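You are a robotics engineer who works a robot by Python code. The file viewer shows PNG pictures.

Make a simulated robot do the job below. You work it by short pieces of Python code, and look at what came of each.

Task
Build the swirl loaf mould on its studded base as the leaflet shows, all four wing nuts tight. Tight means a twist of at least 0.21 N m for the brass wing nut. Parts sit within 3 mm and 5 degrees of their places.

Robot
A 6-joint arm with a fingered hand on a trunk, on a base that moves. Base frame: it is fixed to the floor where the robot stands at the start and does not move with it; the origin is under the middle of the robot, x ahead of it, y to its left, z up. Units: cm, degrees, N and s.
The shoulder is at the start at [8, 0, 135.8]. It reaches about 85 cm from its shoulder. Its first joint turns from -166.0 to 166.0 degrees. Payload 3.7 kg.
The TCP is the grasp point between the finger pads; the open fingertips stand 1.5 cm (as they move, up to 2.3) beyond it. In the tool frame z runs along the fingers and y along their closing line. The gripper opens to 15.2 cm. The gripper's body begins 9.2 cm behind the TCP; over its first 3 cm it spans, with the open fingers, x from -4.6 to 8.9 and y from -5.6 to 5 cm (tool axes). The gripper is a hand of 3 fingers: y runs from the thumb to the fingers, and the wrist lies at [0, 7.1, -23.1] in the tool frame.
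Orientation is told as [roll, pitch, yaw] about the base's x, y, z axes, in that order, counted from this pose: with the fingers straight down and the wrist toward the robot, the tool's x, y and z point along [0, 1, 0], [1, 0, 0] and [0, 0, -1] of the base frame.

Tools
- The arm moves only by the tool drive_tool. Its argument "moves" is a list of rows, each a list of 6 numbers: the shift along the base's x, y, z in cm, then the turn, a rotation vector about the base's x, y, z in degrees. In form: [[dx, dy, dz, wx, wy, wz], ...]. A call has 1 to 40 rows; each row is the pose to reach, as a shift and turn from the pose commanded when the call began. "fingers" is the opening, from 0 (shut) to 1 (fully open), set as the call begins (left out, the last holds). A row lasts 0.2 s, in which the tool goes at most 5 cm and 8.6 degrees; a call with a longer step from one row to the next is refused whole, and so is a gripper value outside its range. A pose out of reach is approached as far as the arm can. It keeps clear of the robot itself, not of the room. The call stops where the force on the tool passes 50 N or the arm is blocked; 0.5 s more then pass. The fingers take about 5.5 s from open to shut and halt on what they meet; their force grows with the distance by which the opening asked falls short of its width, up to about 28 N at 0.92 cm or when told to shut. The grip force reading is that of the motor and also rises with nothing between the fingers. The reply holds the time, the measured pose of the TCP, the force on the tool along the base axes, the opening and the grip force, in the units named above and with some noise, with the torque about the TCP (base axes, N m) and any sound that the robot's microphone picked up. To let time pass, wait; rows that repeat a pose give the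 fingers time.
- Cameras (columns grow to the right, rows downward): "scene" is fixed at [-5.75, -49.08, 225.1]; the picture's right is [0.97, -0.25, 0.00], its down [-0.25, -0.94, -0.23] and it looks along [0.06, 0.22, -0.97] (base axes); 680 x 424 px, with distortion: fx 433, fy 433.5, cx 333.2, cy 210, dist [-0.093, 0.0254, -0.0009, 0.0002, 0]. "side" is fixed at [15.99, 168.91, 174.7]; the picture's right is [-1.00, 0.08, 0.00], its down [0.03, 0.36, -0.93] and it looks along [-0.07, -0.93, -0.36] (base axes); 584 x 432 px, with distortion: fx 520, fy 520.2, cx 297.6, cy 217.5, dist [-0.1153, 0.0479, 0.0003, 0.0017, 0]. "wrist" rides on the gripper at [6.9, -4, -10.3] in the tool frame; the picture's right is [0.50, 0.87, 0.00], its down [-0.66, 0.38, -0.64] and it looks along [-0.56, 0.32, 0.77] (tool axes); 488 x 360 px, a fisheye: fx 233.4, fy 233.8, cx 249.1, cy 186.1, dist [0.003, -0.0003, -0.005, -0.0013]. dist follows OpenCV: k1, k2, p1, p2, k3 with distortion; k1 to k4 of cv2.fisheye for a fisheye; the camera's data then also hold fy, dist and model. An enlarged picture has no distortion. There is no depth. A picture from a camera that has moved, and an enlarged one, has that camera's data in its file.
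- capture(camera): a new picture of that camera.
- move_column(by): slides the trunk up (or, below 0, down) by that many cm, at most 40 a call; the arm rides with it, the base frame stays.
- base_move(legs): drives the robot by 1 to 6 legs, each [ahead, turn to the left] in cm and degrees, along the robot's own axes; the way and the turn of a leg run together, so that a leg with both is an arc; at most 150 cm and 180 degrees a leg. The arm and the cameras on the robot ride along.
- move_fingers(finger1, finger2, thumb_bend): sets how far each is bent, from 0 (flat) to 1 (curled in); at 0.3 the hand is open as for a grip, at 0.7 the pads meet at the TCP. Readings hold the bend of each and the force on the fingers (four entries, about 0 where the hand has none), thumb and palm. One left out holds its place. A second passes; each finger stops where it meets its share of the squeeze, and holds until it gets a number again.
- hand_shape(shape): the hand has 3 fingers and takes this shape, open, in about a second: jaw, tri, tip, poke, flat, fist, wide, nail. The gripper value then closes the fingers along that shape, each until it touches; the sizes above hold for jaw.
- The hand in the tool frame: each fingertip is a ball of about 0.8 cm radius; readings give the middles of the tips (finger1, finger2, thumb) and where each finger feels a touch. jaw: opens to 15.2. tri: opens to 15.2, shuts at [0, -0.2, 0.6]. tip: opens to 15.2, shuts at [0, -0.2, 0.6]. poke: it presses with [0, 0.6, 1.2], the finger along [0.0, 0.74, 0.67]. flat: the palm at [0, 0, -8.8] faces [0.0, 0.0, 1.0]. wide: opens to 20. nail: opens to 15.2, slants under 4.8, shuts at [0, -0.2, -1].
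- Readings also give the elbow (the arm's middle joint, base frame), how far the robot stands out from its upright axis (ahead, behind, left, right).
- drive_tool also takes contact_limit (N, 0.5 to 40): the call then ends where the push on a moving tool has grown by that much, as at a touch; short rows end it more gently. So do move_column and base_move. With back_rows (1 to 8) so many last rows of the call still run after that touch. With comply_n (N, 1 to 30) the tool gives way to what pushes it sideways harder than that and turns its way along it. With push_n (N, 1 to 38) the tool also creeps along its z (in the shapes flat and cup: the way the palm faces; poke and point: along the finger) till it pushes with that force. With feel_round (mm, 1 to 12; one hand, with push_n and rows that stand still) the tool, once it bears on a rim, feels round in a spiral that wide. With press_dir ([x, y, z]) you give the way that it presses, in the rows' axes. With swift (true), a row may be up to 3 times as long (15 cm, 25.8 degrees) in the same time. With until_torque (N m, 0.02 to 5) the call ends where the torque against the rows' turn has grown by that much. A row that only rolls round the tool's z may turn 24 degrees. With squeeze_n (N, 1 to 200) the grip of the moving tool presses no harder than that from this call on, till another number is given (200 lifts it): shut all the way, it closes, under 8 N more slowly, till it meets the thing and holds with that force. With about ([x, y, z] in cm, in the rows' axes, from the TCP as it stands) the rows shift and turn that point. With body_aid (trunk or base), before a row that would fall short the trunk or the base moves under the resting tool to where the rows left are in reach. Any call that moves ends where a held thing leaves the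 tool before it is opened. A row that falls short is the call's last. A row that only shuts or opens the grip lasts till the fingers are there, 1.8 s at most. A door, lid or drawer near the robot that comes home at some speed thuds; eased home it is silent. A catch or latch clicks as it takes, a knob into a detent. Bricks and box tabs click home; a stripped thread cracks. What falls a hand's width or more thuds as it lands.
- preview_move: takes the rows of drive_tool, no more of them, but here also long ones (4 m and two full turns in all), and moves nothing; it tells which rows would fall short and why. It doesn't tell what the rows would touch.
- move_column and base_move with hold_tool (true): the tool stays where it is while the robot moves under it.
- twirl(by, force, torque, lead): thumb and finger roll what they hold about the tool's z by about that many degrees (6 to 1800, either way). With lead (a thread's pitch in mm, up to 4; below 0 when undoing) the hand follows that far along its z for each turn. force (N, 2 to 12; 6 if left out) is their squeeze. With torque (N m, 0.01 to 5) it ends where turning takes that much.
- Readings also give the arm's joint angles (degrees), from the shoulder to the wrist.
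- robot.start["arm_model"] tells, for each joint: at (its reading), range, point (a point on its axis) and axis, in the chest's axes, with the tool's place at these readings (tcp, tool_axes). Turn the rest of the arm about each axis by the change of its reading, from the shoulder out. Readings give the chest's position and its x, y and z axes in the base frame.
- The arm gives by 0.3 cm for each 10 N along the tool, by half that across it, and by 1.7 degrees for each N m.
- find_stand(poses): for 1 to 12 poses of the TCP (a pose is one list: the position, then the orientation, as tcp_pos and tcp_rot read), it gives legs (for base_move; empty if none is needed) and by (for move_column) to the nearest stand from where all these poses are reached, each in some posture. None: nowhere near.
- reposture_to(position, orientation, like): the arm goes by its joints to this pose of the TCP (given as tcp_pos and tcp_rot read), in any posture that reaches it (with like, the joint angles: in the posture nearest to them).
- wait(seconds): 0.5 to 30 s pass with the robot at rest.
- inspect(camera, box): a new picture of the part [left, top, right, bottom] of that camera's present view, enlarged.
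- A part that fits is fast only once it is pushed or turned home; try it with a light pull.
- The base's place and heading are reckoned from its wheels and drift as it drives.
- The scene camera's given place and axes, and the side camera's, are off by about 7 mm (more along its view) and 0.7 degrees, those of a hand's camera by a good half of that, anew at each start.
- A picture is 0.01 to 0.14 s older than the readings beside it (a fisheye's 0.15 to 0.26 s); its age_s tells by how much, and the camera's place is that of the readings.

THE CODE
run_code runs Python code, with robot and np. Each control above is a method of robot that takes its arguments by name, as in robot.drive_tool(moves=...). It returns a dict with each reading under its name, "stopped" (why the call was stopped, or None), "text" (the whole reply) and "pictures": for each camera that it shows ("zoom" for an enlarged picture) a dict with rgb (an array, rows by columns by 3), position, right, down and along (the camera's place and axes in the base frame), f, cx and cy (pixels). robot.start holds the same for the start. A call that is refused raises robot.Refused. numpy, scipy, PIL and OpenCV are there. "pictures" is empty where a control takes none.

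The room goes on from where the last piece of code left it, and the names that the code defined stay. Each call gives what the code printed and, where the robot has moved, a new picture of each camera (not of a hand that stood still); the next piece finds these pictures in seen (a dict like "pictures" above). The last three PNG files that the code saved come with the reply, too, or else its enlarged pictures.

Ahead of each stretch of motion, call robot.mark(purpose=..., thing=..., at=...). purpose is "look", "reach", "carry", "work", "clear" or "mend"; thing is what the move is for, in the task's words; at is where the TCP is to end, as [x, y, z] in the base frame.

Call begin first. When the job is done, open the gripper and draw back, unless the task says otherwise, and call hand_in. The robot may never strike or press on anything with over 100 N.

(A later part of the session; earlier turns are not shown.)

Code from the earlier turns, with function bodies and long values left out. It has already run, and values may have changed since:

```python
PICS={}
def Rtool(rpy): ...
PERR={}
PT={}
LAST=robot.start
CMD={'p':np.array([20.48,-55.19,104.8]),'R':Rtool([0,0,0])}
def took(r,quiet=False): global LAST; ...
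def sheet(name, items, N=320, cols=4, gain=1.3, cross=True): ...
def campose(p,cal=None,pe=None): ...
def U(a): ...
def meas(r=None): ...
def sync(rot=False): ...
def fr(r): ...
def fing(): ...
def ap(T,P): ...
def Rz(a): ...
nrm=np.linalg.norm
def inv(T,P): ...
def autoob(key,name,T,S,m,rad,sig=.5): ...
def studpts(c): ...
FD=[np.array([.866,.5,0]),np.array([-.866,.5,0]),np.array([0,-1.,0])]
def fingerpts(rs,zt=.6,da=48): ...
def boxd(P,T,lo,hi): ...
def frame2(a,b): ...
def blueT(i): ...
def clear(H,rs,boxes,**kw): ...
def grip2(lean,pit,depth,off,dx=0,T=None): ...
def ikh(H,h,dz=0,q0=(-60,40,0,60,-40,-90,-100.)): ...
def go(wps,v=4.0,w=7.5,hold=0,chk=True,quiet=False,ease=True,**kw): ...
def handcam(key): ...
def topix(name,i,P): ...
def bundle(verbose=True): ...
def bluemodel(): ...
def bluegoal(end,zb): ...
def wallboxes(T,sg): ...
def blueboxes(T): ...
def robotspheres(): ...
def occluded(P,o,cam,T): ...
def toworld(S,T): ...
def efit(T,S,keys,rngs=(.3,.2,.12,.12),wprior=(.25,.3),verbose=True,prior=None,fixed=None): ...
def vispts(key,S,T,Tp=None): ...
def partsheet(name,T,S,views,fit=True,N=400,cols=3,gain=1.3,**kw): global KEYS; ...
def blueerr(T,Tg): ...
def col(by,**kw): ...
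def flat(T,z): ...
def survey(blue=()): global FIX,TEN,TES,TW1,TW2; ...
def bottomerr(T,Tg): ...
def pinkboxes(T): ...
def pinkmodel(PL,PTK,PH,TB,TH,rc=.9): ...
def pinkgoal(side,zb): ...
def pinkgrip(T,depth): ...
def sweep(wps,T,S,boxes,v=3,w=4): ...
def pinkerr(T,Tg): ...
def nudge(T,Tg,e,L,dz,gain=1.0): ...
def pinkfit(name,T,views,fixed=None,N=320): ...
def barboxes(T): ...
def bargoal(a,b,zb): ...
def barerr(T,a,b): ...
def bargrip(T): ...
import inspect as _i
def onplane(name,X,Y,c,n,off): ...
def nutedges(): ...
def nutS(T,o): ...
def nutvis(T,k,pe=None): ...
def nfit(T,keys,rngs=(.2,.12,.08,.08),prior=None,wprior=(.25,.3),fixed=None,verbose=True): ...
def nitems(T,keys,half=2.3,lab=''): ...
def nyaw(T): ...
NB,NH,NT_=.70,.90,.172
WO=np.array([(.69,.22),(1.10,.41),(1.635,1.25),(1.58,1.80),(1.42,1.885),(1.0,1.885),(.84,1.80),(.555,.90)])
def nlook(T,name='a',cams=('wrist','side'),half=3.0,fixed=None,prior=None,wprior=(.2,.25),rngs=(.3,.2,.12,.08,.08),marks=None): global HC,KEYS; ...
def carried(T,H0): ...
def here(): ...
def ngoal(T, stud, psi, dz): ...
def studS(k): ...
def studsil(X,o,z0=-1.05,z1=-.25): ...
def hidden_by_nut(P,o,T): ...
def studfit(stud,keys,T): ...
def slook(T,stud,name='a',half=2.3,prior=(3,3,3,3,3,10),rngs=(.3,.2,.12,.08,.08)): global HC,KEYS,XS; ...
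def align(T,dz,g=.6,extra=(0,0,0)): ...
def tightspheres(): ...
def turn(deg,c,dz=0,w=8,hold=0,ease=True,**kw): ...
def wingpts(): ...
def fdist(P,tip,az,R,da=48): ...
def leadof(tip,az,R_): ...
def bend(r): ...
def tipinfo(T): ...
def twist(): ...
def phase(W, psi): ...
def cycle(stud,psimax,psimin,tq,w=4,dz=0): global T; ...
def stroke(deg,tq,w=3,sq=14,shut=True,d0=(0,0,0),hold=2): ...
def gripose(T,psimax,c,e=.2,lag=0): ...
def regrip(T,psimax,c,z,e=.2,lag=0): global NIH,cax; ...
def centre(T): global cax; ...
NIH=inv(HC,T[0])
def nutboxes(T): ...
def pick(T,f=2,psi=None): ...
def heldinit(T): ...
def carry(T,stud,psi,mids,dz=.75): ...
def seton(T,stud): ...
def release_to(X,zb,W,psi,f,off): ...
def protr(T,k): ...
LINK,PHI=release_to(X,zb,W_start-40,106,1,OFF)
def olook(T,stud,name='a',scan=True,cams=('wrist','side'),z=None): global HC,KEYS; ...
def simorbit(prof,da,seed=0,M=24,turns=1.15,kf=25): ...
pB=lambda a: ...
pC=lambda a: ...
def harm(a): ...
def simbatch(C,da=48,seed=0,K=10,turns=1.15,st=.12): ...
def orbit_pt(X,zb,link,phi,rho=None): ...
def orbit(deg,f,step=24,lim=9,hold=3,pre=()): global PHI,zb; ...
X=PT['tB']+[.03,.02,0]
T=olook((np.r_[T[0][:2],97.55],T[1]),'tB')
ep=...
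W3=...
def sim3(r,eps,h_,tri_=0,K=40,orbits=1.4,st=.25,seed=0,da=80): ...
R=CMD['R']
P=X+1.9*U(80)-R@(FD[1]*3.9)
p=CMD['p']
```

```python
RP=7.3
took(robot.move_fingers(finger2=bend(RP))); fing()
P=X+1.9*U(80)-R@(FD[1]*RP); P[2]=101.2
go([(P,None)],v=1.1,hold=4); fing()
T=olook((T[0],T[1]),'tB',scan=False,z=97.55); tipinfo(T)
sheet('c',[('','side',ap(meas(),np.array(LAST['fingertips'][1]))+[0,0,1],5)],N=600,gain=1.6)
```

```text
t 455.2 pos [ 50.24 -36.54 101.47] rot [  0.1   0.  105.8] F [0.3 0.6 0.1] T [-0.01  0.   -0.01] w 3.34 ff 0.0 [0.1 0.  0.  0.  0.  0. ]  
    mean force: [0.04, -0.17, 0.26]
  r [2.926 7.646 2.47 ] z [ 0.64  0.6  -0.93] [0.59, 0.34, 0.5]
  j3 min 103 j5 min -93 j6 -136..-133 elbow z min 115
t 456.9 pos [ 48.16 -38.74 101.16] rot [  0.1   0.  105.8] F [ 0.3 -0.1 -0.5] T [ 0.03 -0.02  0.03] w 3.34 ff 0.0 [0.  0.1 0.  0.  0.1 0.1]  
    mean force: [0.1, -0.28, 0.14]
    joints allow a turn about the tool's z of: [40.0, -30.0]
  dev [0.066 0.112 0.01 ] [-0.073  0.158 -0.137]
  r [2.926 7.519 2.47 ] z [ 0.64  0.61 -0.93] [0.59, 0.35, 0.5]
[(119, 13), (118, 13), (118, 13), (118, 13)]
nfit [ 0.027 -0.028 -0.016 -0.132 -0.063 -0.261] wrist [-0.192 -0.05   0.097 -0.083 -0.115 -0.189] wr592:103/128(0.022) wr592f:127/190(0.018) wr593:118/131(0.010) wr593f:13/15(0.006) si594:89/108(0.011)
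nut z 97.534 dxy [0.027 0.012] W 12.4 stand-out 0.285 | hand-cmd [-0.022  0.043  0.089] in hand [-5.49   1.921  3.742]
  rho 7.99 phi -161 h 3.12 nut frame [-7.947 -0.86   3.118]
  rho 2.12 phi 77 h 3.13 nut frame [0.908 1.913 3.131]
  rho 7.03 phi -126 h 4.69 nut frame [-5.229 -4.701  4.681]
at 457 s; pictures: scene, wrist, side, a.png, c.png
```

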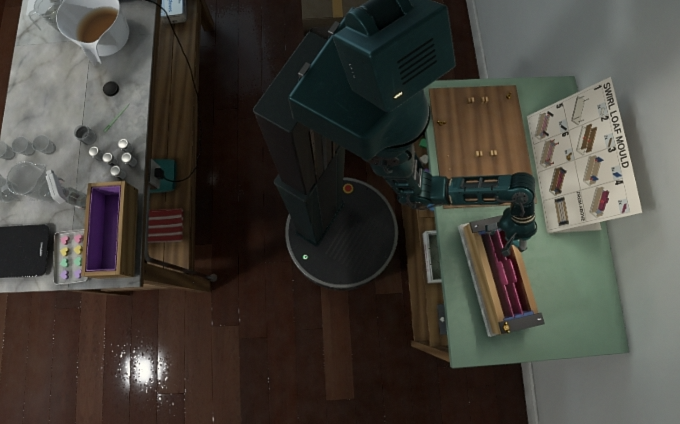

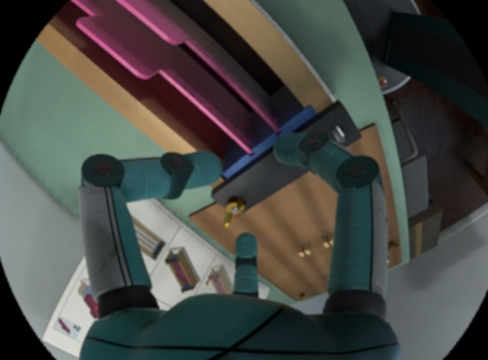

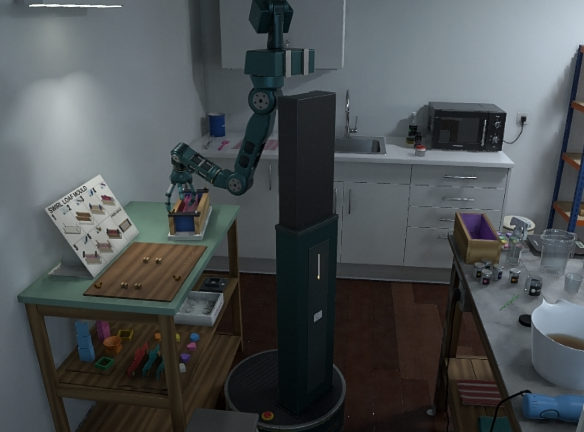

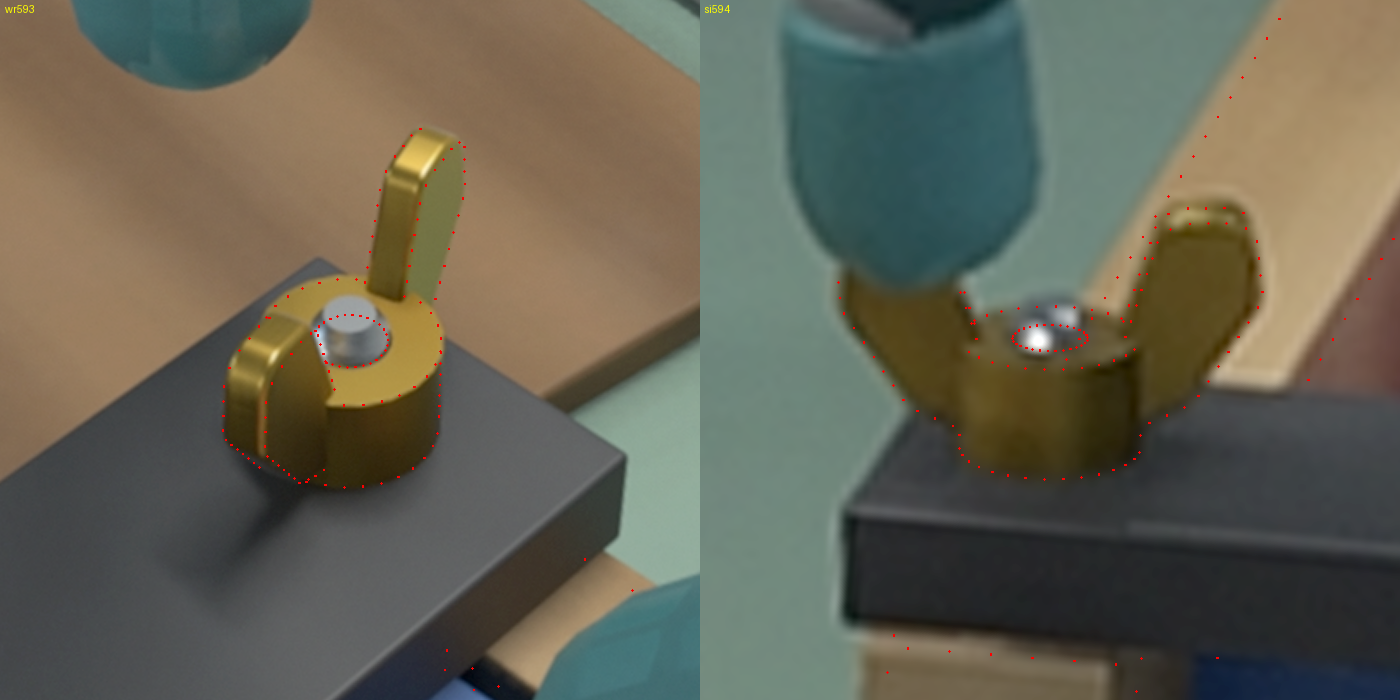

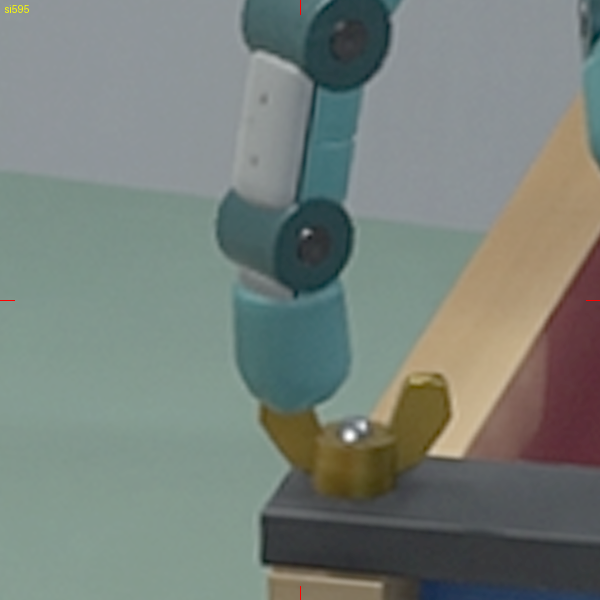

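```python
src=_i.getsource(orbit).replace("FD[f]*2.82","FD[f]*RT"); exec(src)
def orbit_pt(X,zb,link,phi,rho=1.72): return np.r_[(X+rho*U(phi))[:2],zb+1.4]
robot.mark(purpose='work',thing='brass wing nut',at=(CMD['p']-[0,0,1.7]).round(2).tolist())
RT=7.6; zb=97.56; PHI=68; OFF=np.array([0,.07,.08])
pre=[orbit_pt(X,zb,LINK,76,2.0)+[0,0,.9],orbit_pt(X,zb,LINK,72,1.85)+[0,0,.2],orbit_pt(X,zb,LINK,PHI)]
s=orbit(330,1,step=10,lim=7,pre=pre,hold=3); fing(); T=olook(T,'tB',z=97.52); tipinfo(T)
```

```text
j3 min 98 j5 min -90 j6 -139..-135 elbow z min 114
t 462.2 pos [ 46.76 -42.96  99.5 ] rot [  0.3   0.3 105.3] F [-0.5 -4.7  2.8] T [ 0.15 -0.17 -0.15] w 3.34 ff 2.2 [0.  4.3 0.  0.  0.1 0.1] STOP stopped in row 23: the force on the tool changed by as much as was asked; the commanded pose now lies on the row's line, as far along as the tool got
    touch: [-, [-6.71, 4.47, 0.57], -]
    joints allow a turn about the tool's z of: [50.0, -30.0]
    stopped in row 23: the force on the tool changed by as much as was asked; the commanded pose now lies on the row's line, as far along as the tool got
  went 180, phi -112 az 158 zb 97.52 dev [-0.097 -0.339  0.011]
  r [2.926 7.473 2.47 ] z [ 0.64  0.66 -0.93] [0.59, 0.35, 0.5]
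[(71, 53), (67, 57), (65, 57), (65, 53)]
nfit [ 0.036 -0.063 -0.024  0.161  0.048  4.68 ] wrist [-0.065 -0.098  0.107  0.047 -0.178 -0.094] wr596:18/30(0.025) wr596f:93/127(0.011) wr597:54/60(0.012) wr597f:18/21(0.016) si598:106/130(0.013)
nut z 97.496 dxy [ 0.036 -0.023] W 57.2 stand-out 0.295 | hand-cmd [-0.062 -0.377  0.077] in hand [-7.736  5.658  1.934]
  rho 11.03 phi -143 h 1.39 nut frame [-10.358   3.784   1.403]
  rho 2.33 phi -106 h 1.29 nut frame [-2.229 -0.654  1.298]
  rho 11.20 phi -118 h 2.96 nut frame [-11.165  -0.846   2.985]
at 463 s; pictures: scene, wrist, side, a.png
```

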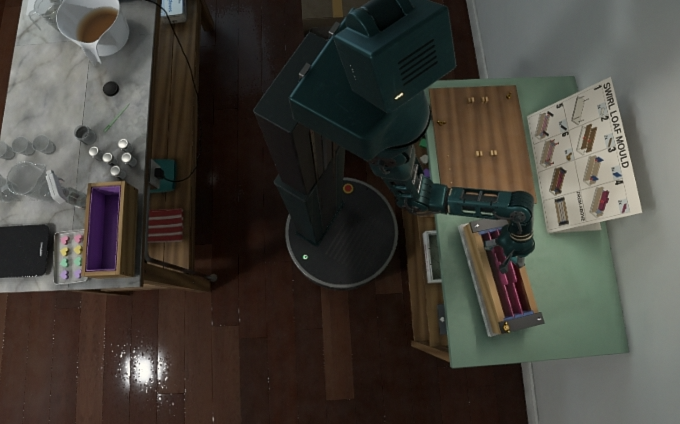

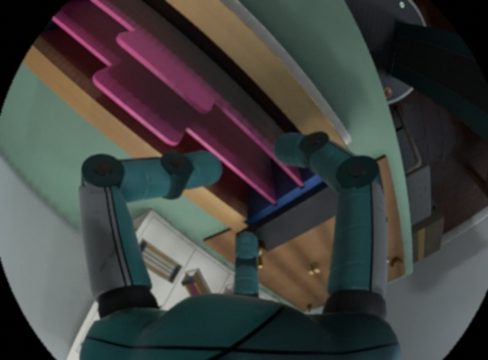

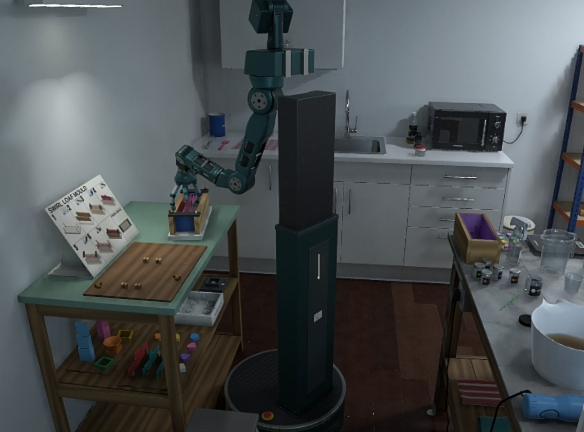

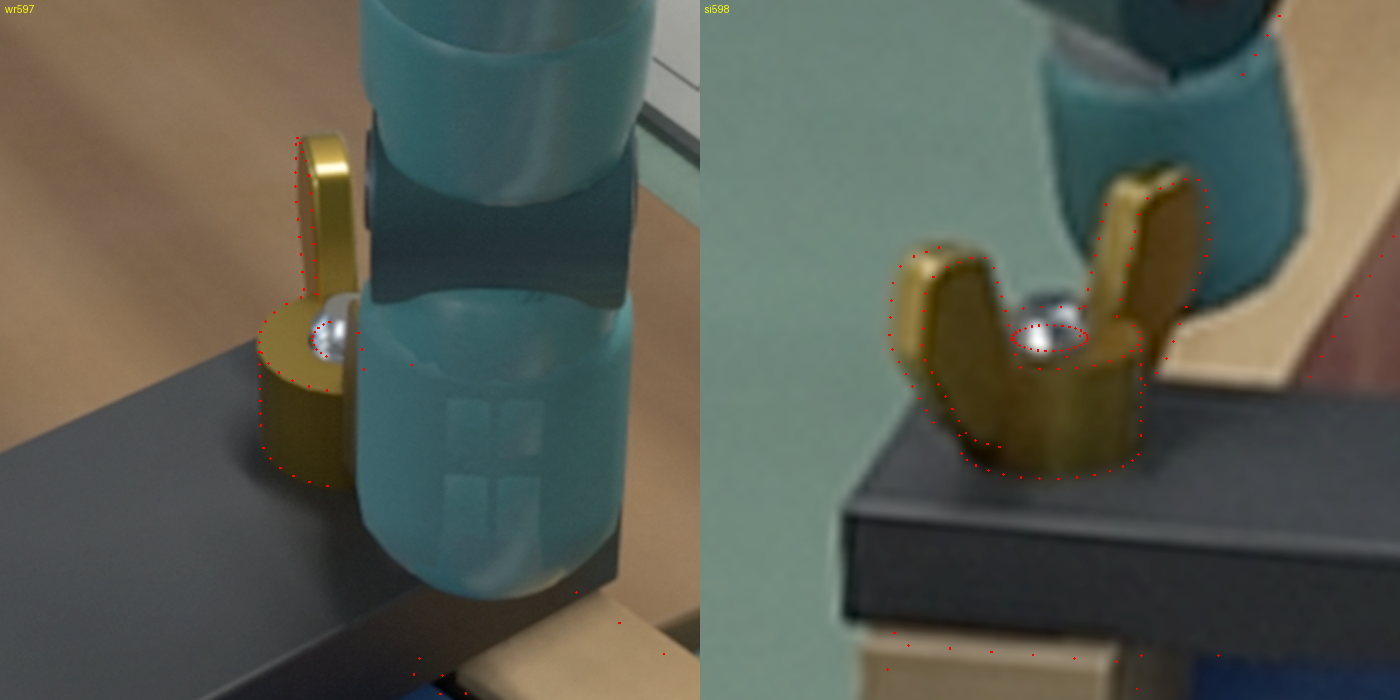

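```python
def togrip(T,stud,psimax,lag=0,e=.22,back=None):
    global NIH
    c=np.r_[PT[stud][:2]+[0,.02],97.5]; psi,f,R,G,NIH=gripose(T,psimax,c,e,lag); p=CMD['p']; G[2]=101.4
    b=np.zeros(3) if back is None else np.array(back)
    go([(np.r_[p[:2],p[2]+.7]+b,None),(np.r_[(p+b)[:2]*.85+G[:2]*.15,101.4],None),(G,R)],v=1.0,w=5,hold=3,fingers=fr(2.35)); fing()
    for i in range(3):
        if max(t[2] for t in LAST['fingertips'])<-.8: break
        took(robot.wait(seconds=.6),True); fing()
    sync(); T=olook(T,stud,name='b',scan=False,z=97.52)
    psi,f,R,G,NIH=gripose(T,psi+25,c,e,lag); print('psi',psi,'single',f)
    if psi>psimax+1.5: R=Rtool([0,0,psimax]); psi=psimax
    G=G-((HC[0]+meas()[0])/2-CMD['p']); G[2]=97.62
    go([(G+[0,0,2.2],R),(G,R)],v=1.0,contact_limit=3,hold=2); assert not LAST['stopped'] or CMD['p'][2]<97.7
    return olook(T,stud,scan=False,z=97.52),psi
robot.mark(purpose='work',thing='brass wing nut',at=[52.7,-35.3,97.4])
T,psi=togrip(T,'tB',148,back=(.2,-.5,0)); tipinfo(T); print(NIH)
```

```text
j3 min 102 j5 min -90 j6 -169..-139 elbow z min 114
t 467.6 pos [ 52.62 -35.4  101.25] rot [  0.2  -0.1 147.1] F [-0.5  0.   0.3] T [ 0.   -0.02  0.03] w 2.97 ff 0.0 [0.  0.  0.1 0.  0.1 0. ]  
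    mean force: [-0.24, -0.09, 0.04]
    joints allow a turn about the tool's z of: [80.0, 0.0]
  dev [ 0.106 -0.096 -0.088] [-0.133  0.146 -0.075]
  r [2.334 2.351 2.41 ] z [-1.03 -0.92 -0.98] [0.68, 0.68, 0.53]
[(124, 57), (124, 57), (120, 57), (119, 57)]
nfit [ 0.025  0.009  0.011 -0.111  0.02   0.077] wrist [-0.024 -0.211  0.171 -0.135  0.064  0.211] wr599:92/132(0.021) wr599f:187/236(0.013) wr600:111/138(0.016) wr600f:26/26(0.010) si601:109/134(0.014)
nut z 97.531 dxy [0.025 0.049] W 57.5 stand-out 0.3 | hand-cmd [-0.006 -0.043  0.171] in hand [-0.124 -0.071  3.951]
psi 147.53416793575062 single 2
  j3 min 99 j5 min -79 j6 -169..-168 elbow z min 114
t 469.7 pos [ 52.56 -35.32  97.49] rot [  0.2  -0.1 147.5] F [-0.2  1.   0.6] T [-0.01 -0.02 -0.01] w 2.97 ff 0.1 [0.  0.1 0.  0.1 0.  0. ]  
    mean force: [-0.26, -0.17, 0.16]
    joints allow a turn about the tool's z of: [90.0, 0.0]
  dev [-0.052 -0.082 -0.033] [-0.135  0.202 -0.018]
[(114, 58), (114, 58), (113, 58), (112, 58)]
nfit [ 0.023 -0.013  0.009 -0.009 -0.293  0.248] wrist [-0.061 -0.071  0.338 -0.143  0.081  0.171] wr602:63/117(0.026) wr602f:174/242(0.016) wr603:114/133(0.012) wr603f:17/22(0.008) si604:40/50(0.016)
nut z 97.529 dxy [0.023 0.027] W 57.9 stand-out 0.34 | hand-cmd [-0.111 -0.128  0.25 ] in hand [-0.166 -0.271  0.339]
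  rho 2.61 phi -156 h 1.38 nut frame [-2.169  1.44   1.396]
  rho 2.36 phi 95 h 1.25 nut frame [1.9   1.407 1.251]
  rho 2.15 phi -36 h 1.32 nut frame [-0.152 -2.146  1.308]
[-0.   -0.22  0.  ]
at 470 s; pictures: scene, wrist, side, b.png, a.png
```

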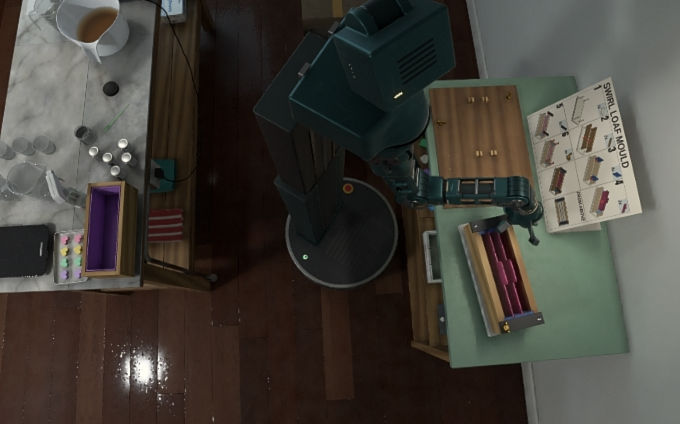

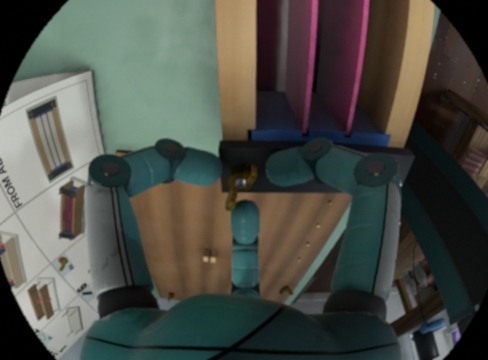

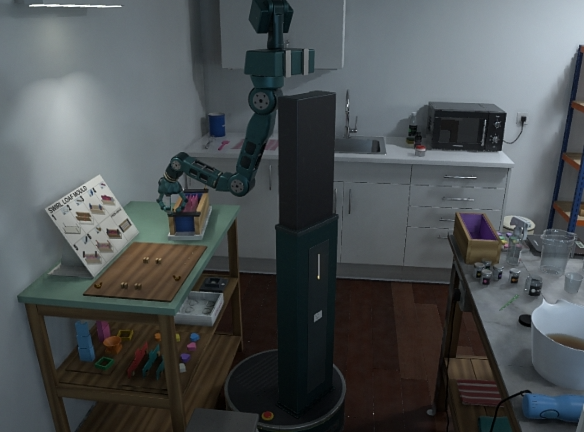

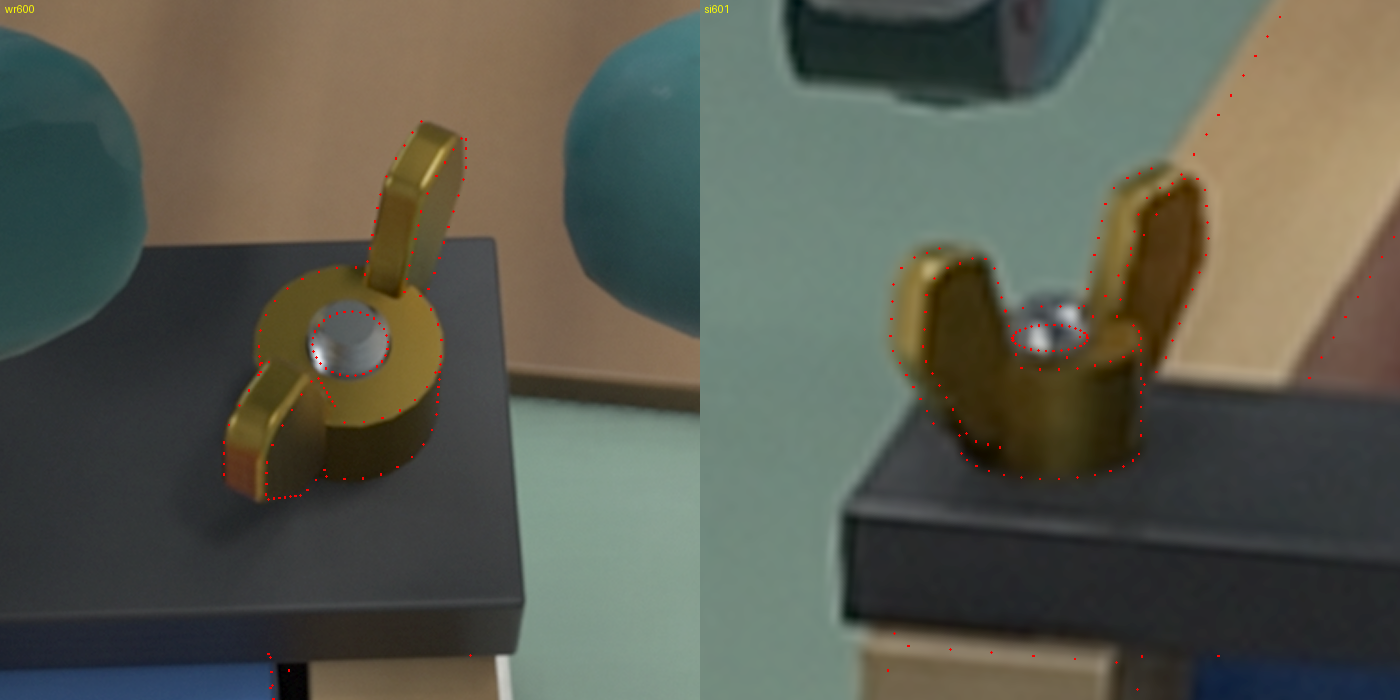

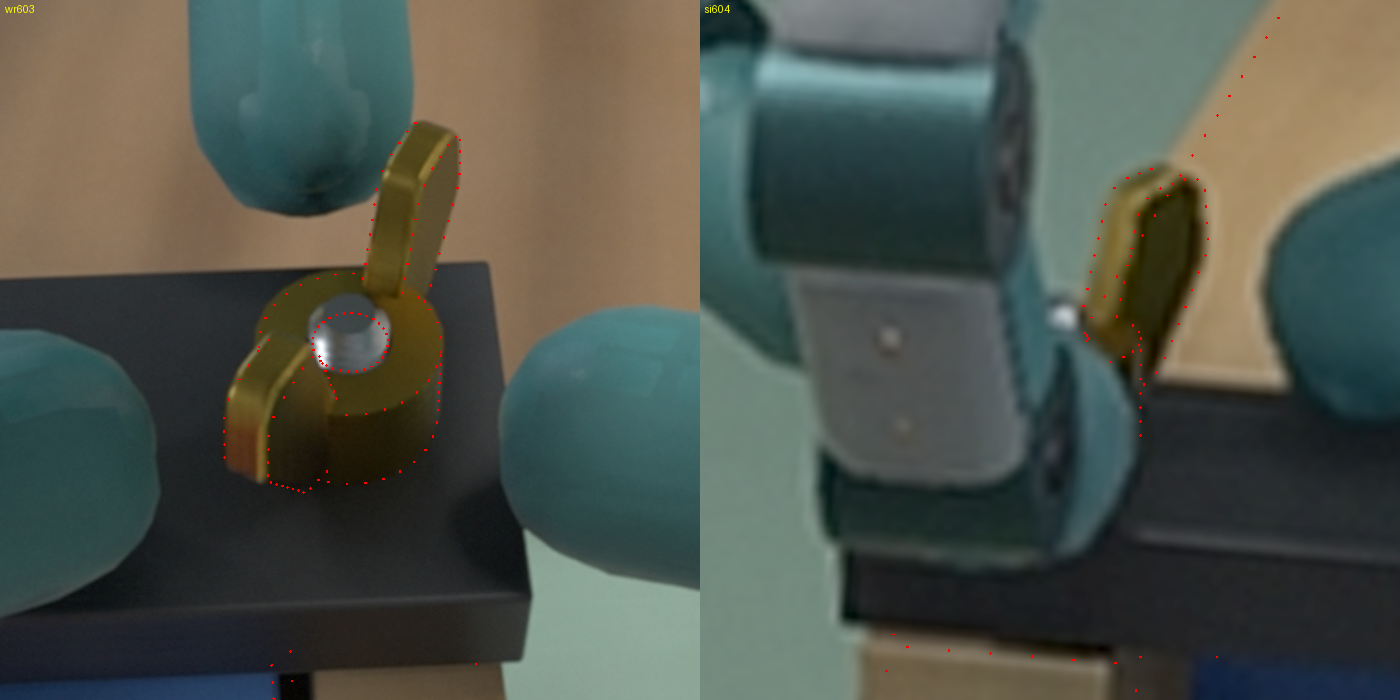

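```python
NIH=np.array([-.03,-.3,0]); cax=ap(here(),NIH); CS=cax.copy(); W0=nyaw(T); d=np.array([0,0,97.38-meas()[0][2]])
a=stroke(-84,.29,w=2.8,sq=16,d0=d); T=olook((T[0],Rz(a+10)@T[1]),'tB',scan=False,z=97.52); tipinfo(T); print('nut turned',nyaw(T)-W0)
```

```text
j3 min 77 j5 min -109 j6 -165..-88 elbow z min 114
t 478.2 pos [ 52.83 -35.06  97.38] rot [ 0.4  0.2 64.1] F [-1.6  3.5  0.3] T [ 0.03 -0.02  0.13] w 1.03 ff 15.9 [10.2 16.5  0.   0.  15.9  0. ]  
    mean force: [-2.87, 3.08, 0.19]
    touch: [[0.56, -0.02, -0.56], [-0.7, 0.02, -0.61], [-0.22, -1.09, -0.7]]
    joints allow a turn about the tool's z of: [10.0, -80.0]
  r [1.02  1.219 1.561] z [-0.99 -0.94 -1.06] [0.74, 0.74, 0.57]
  turned -84.0 twist 0.141 dev [-0.13   0.165 -0.061]
[(89, -16), (85, -17), (79, -17), (71, -22)]
nfit [-0.126 -0.063 -0.056  0.185 -0.191  0.162] wrist [-0.186  0.034 -0.124  0.026 -0.18   0.035] wr605:58/83(0.021) wr605f:188/250(0.016) wr606:81/95(0.011) wr606f:9/9(0.008) si607:15/17(0.015)
nut z 97.464 dxy [-0.126 -0.023] W 163.7 stand-out 0.34 | hand-cmd [-0.116  0.121 -0.101] in hand [-0.014 -0.494 -0.152]
  rho 1.33 phi 108 h 0.84 nut frame [-0.744  1.099  0.839]
  rho 1.52 phi 21 h 0.78 nut frame [1.214 0.925 0.778]
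  rho 1.07 phi -119 h 0.91 nut frame [-0.227 -1.039  0.913]
nut turned -74.21607271805371
at 478 s; pictures: scene, wrist, side, a.png
```

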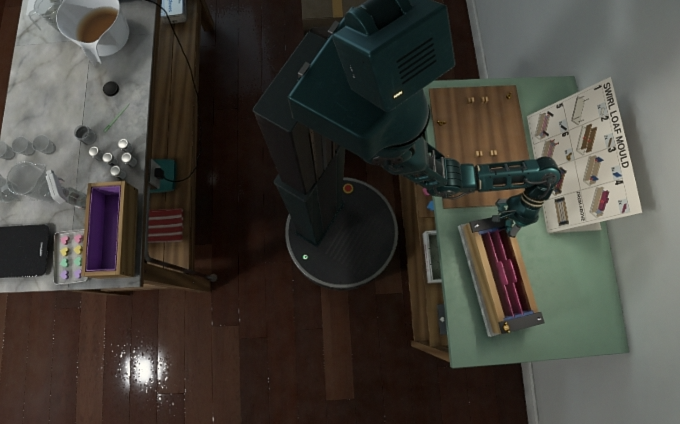

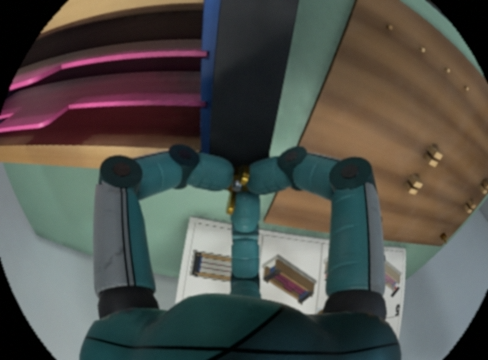

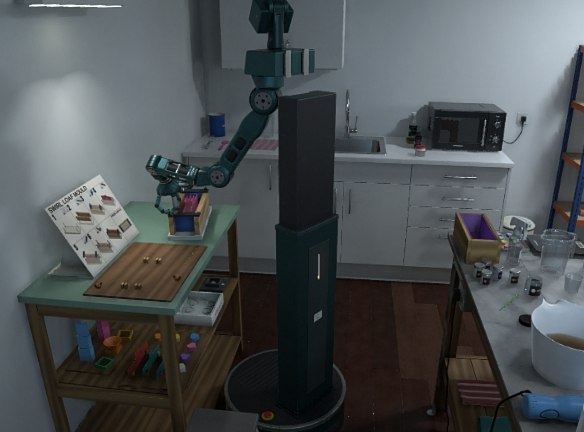

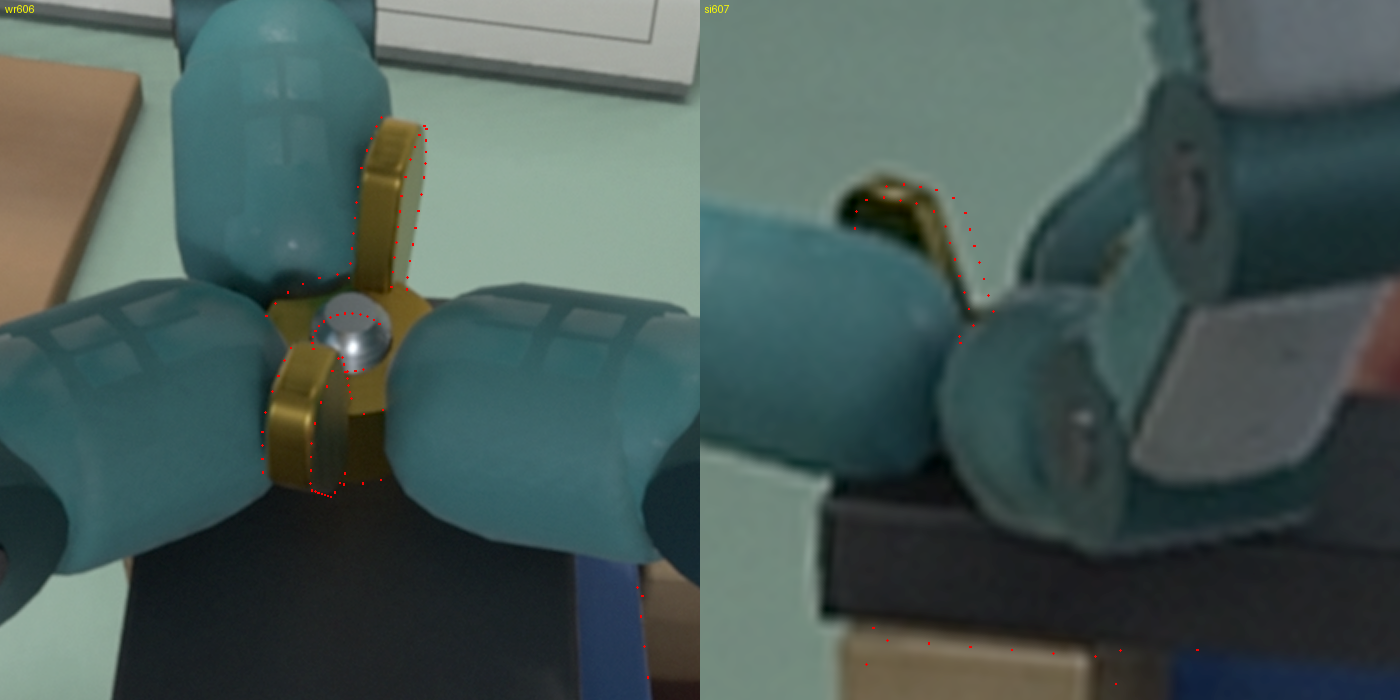

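```python
def inhand(T):
    # nut's place in the hand from the hand camera's ray and the measured height
    q=inv(HC,ap(T,(0,0,.9))); o=inv(HC,campose(PICS[KEYS[0]],None,PERR.get(PICS[KEYS[0]]['pose']))[0]); zt=meas()[0][2]+.09-(97.52+.9)
    return o+(q-o)*(zt-o[2])/(q[2]-o[2])+[0,0,.9]
def centre(T):
    global cax
    d=HC[1]@np.r_[(inhand(T)-NIH)[:2],0]; d[2]=0; cax=CMD['p']+d+CMD['R']@NIH; print('  centre',d); return d
def rest():
    tw=[twist()]; took(robot.wait(seconds=.5),True); tw.append(twist()); print('  at rest',np.round(tw,3),LAST['mean force'],[l for l in LAST['text'].split('\n') if 'sound' in l or 'hear' in l]); return float(np.mean(tw))
psi=regrip(T,148,CS,97.37,e=.42,lag=13); T=olook(T,'tB',name='b',scan=False,z=97.52); d=centre(T); d[2]=97.38-meas()[0][2]
W0=nyaw(T); a=stroke(-35,.35,w=2,sq=18,d0=d,hold=3); tw=rest(); T=olook((T[0],Rz(a*.7)@T[1]),'tB',scan=False,z=97.52); tipinfo(T); print('nut turned',nyaw(T)-W0)
```

```text
j3 min 79 j5 min -107 j6 -140..-92 elbow z min 115
t 481.9 pos [ 52.67 -35.9   97.72] rot [  0.5   0.2 120.8] F [-0.1 -0.1 -0.7] T [0.   0.02 0.02] w 3.78 ff 0.0 [0.  0.  0.1 0.1 0.  0.1]  
    mean force: [-0.16, 0.32, 0.29]
    joints allow a turn about the tool's z of: [70.0, -30.0]
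  r [2.745 2.703 2.67 ] z [-1.02 -0.99 -0.95] [0.65, 0.65, 0.52]
  single finger 1 want in hand [-0.307  0.286  0.   ] dev [-0.01  -0.001  0.103]
[(136, -16), (136, -16), (136, -16), (135, -16)]
nfit [ 0.021  0.007 -0.001 -0.11   0.173 -0.369] wrist [-0.146 -0.068  0.255 -0.08  -0.009  0.217] wr608:92/136(0.021) wr608f:159/252(0.023) wr609:129/154(0.016) wr609f:12/15(0.019) si610:89/131(0.020)
nut z 97.519 dxy [0.021 0.047] W 163.8 stand-out 0.32 | hand-cmd [-0.119 -0.047  0.292] in hand [-0.394  0.321  0.388]
  centre [ 0.013 -0.004  0.   ]
  j3 min 86 j5 min -97 j6 -138..-108 elbow z min 115
t 490.0 pos [ 52.14 -35.82  97.33] rot [ 0.8 -0.1 85.9] F [-5.5 -2.1  0.3] T [ 0.02 -0.01  0.23] w 0.68 ff 17.9 [23.1 19.   0.1  0.   9.2  0.1]  
    mean force: [-5.77, -1.85, -0.29]
    touch: [[0.38, 0.75, -0.49], [-1.17, 0.59, -0.62], [-0.43, -0.29, -0.61]]
    joints allow a turn about the tool's z of: [30.0, -60.0]
  r [1.048 1.897 0.77 ] z [-1.03 -0.95 -1.05] [0.74, 0.71, 0.91]
  turned -35.0 twist 0.221 dev [-0.434 -0.084  0.066]
  at rest [0.221 0.203] [-5.52, -2.17, -0.18] []
[(73, -45), (70, -46), (69, -45), (65, -38)]
nfit [-0.037 -0.    -0.008  0.02  -0.015  0.231] wrist [-0.17  -0.036 -0.094  0.155 -0.328  0.199] wr611:39/74(0.029) wr611f:202/276(0.018) wr612:64/90(0.017) wr612f:28/31(0.006) si613:49/78(0.020)
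nut z 97.512 dxy [-0.037  0.04 ] W 135.5 stand-out 0.125 | hand-cmd [-0.35  -0.078 -0.054] in hand [-0.513  0.396 -0.292]
  rho 1.42 phi 171 h 0.75 nut frame [-1.154 -0.832  0.749]
  rho 1.27 phi 20 h 0.65 nut frame [0.553 1.138 0.65 ]
  rho 1.28 phi -118 h 0.76 nut frame [ 0.369 -1.223  0.758]
nut turned -28.366849694646827
at 490 s; pictures: scene, wrist, side, b.png, a.png
```

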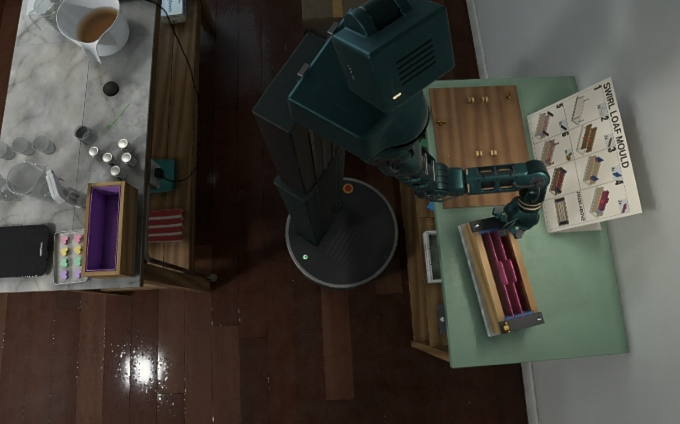

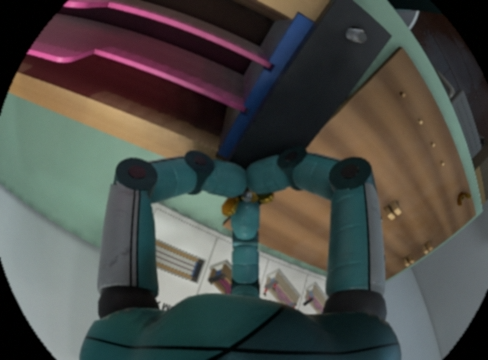

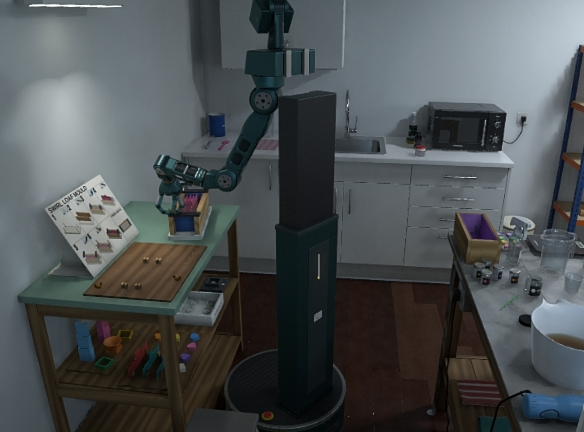

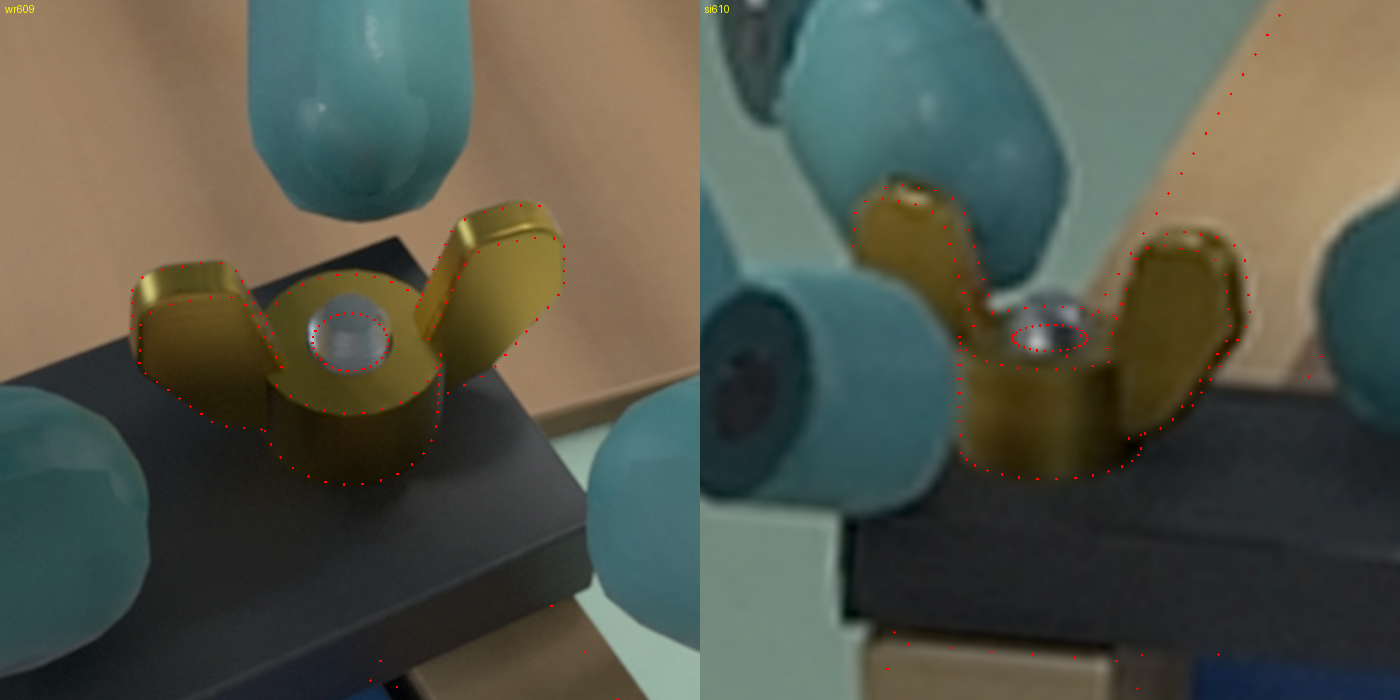

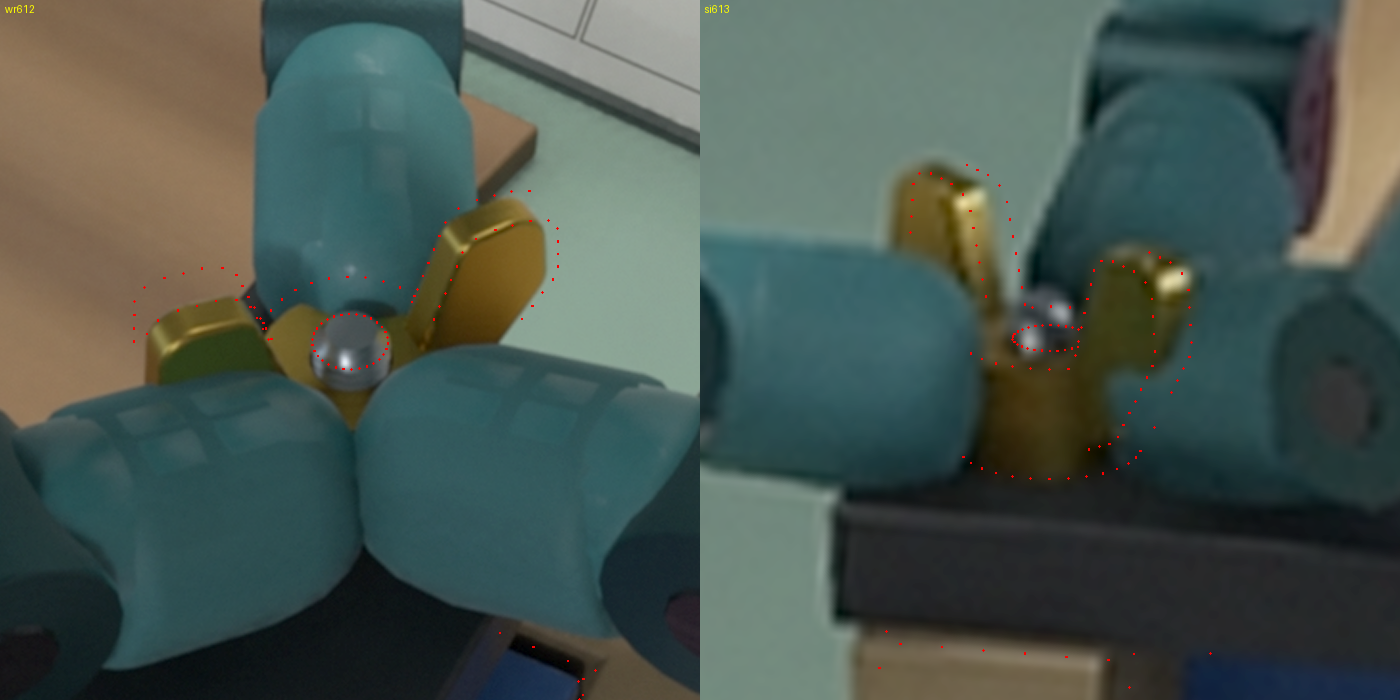

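```python
NIH=np.array([-.52,.38,0]); a=stroke(-13,None,w=1.6,shut=False,d0=(-.2,-.06,.03),hold=3); tw=rest()
```

```text
j3 min 81 j5 min -104 j6 -107..-97 elbow z min 116
t 493.4 pos [ 52.05 -35.67  97.3 ] rot [ 0.5 -0.2 73.4] F [-2.  -1.6  0. ] T [ 0.02 -0.06  0.25] w 0.67 ff 18.0 [23.  20.2  0.   0.   7.3  0. ]  
    mean force: [-3.04, -1.46, 0.38]
    touch: [[0.39, 0.8, -0.59], [-1.29, 0.58, -0.55], [-0.38, -0.2, -0.68]]
    joints allow a turn about the tool's z of: [20.0, -70.0]
  r [0.99  2.056 0.77 ] z [-1.   -1.03 -1.05] [0.74, 0.7, 0.9]
  turned -13.0 twist 0.252 dev [-0.167 -0.015  0.012]
  at rest [0.252 0.282] [-3.14, -1.42, 0.02] []
at 494 s; pictures: scene, wrist, side
```

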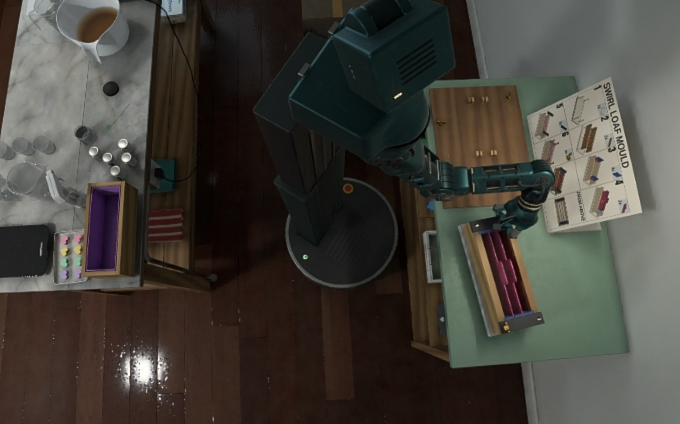

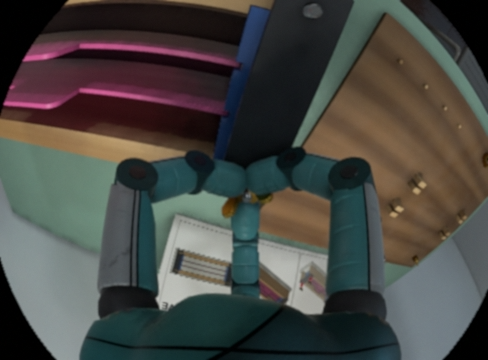

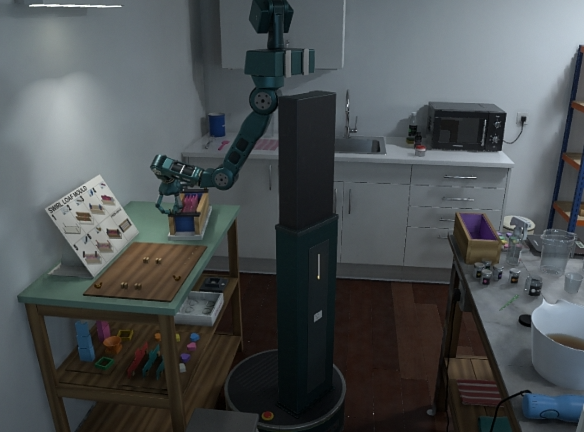

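```python
a=stroke(-9,None,w=1.6,shut=False,hold=3); tw=rest()
T=olook((T[0],Rz(122)),'tB',scan=False,z=97.52)
```

```text
j3 min 79 j5 min -109 j6 -96..-90 elbow z min 117
t 496.2 pos [ 51.98 -35.55  97.28] rot [ 0.4  0.  64. ] F [-6.   0.1  0.2] T [ 0.04 -0.09  0.31] w 0.72 ff 18.0 [27.9 22.   0.   0.1  6.4  0. ]  
    mean force: [-5.76, -0.3, 0.25]
    touch: [[0.38, 0.7, -0.67], [-1.32, 0.7, -0.62], [-0.34, -0.19, -0.74]]
    joints allow a turn about the tool's z of: [10.0, -80.0]
  r [0.918 2.009 0.77 ] z [-0.99 -1.   -1.05] [0.75, 0.7, 0.9]
  turned -9.0 twist 0.305 dev [-0.228 -0.005  0.026]
  at rest [0.305 0.267] [-5.5, -0.53, -0.15] []
[(78, 119), (78, 119), (77, 126), (76, 126)]
nfit [-0.025 -0.033 -0.01   0.046 -0.031  1.896] wrist [-0.011  0.055  0.047 -0.125  0.633  0.178] wr614:32/66(0.031) wr614f:109/160(0.022) wr615:61/82(0.017) wr615f:4/4(0.014) si616:56/82(0.016)
nut z 97.510 dxy [-0.025  0.007] W 121.0 stand-out 0.18 | hand-cmd [-0.372 -0.004  0.013] in hand [-0.728  0.455 -0.206]
at 497 s; pictures: scene, wrist, side, a.png
```

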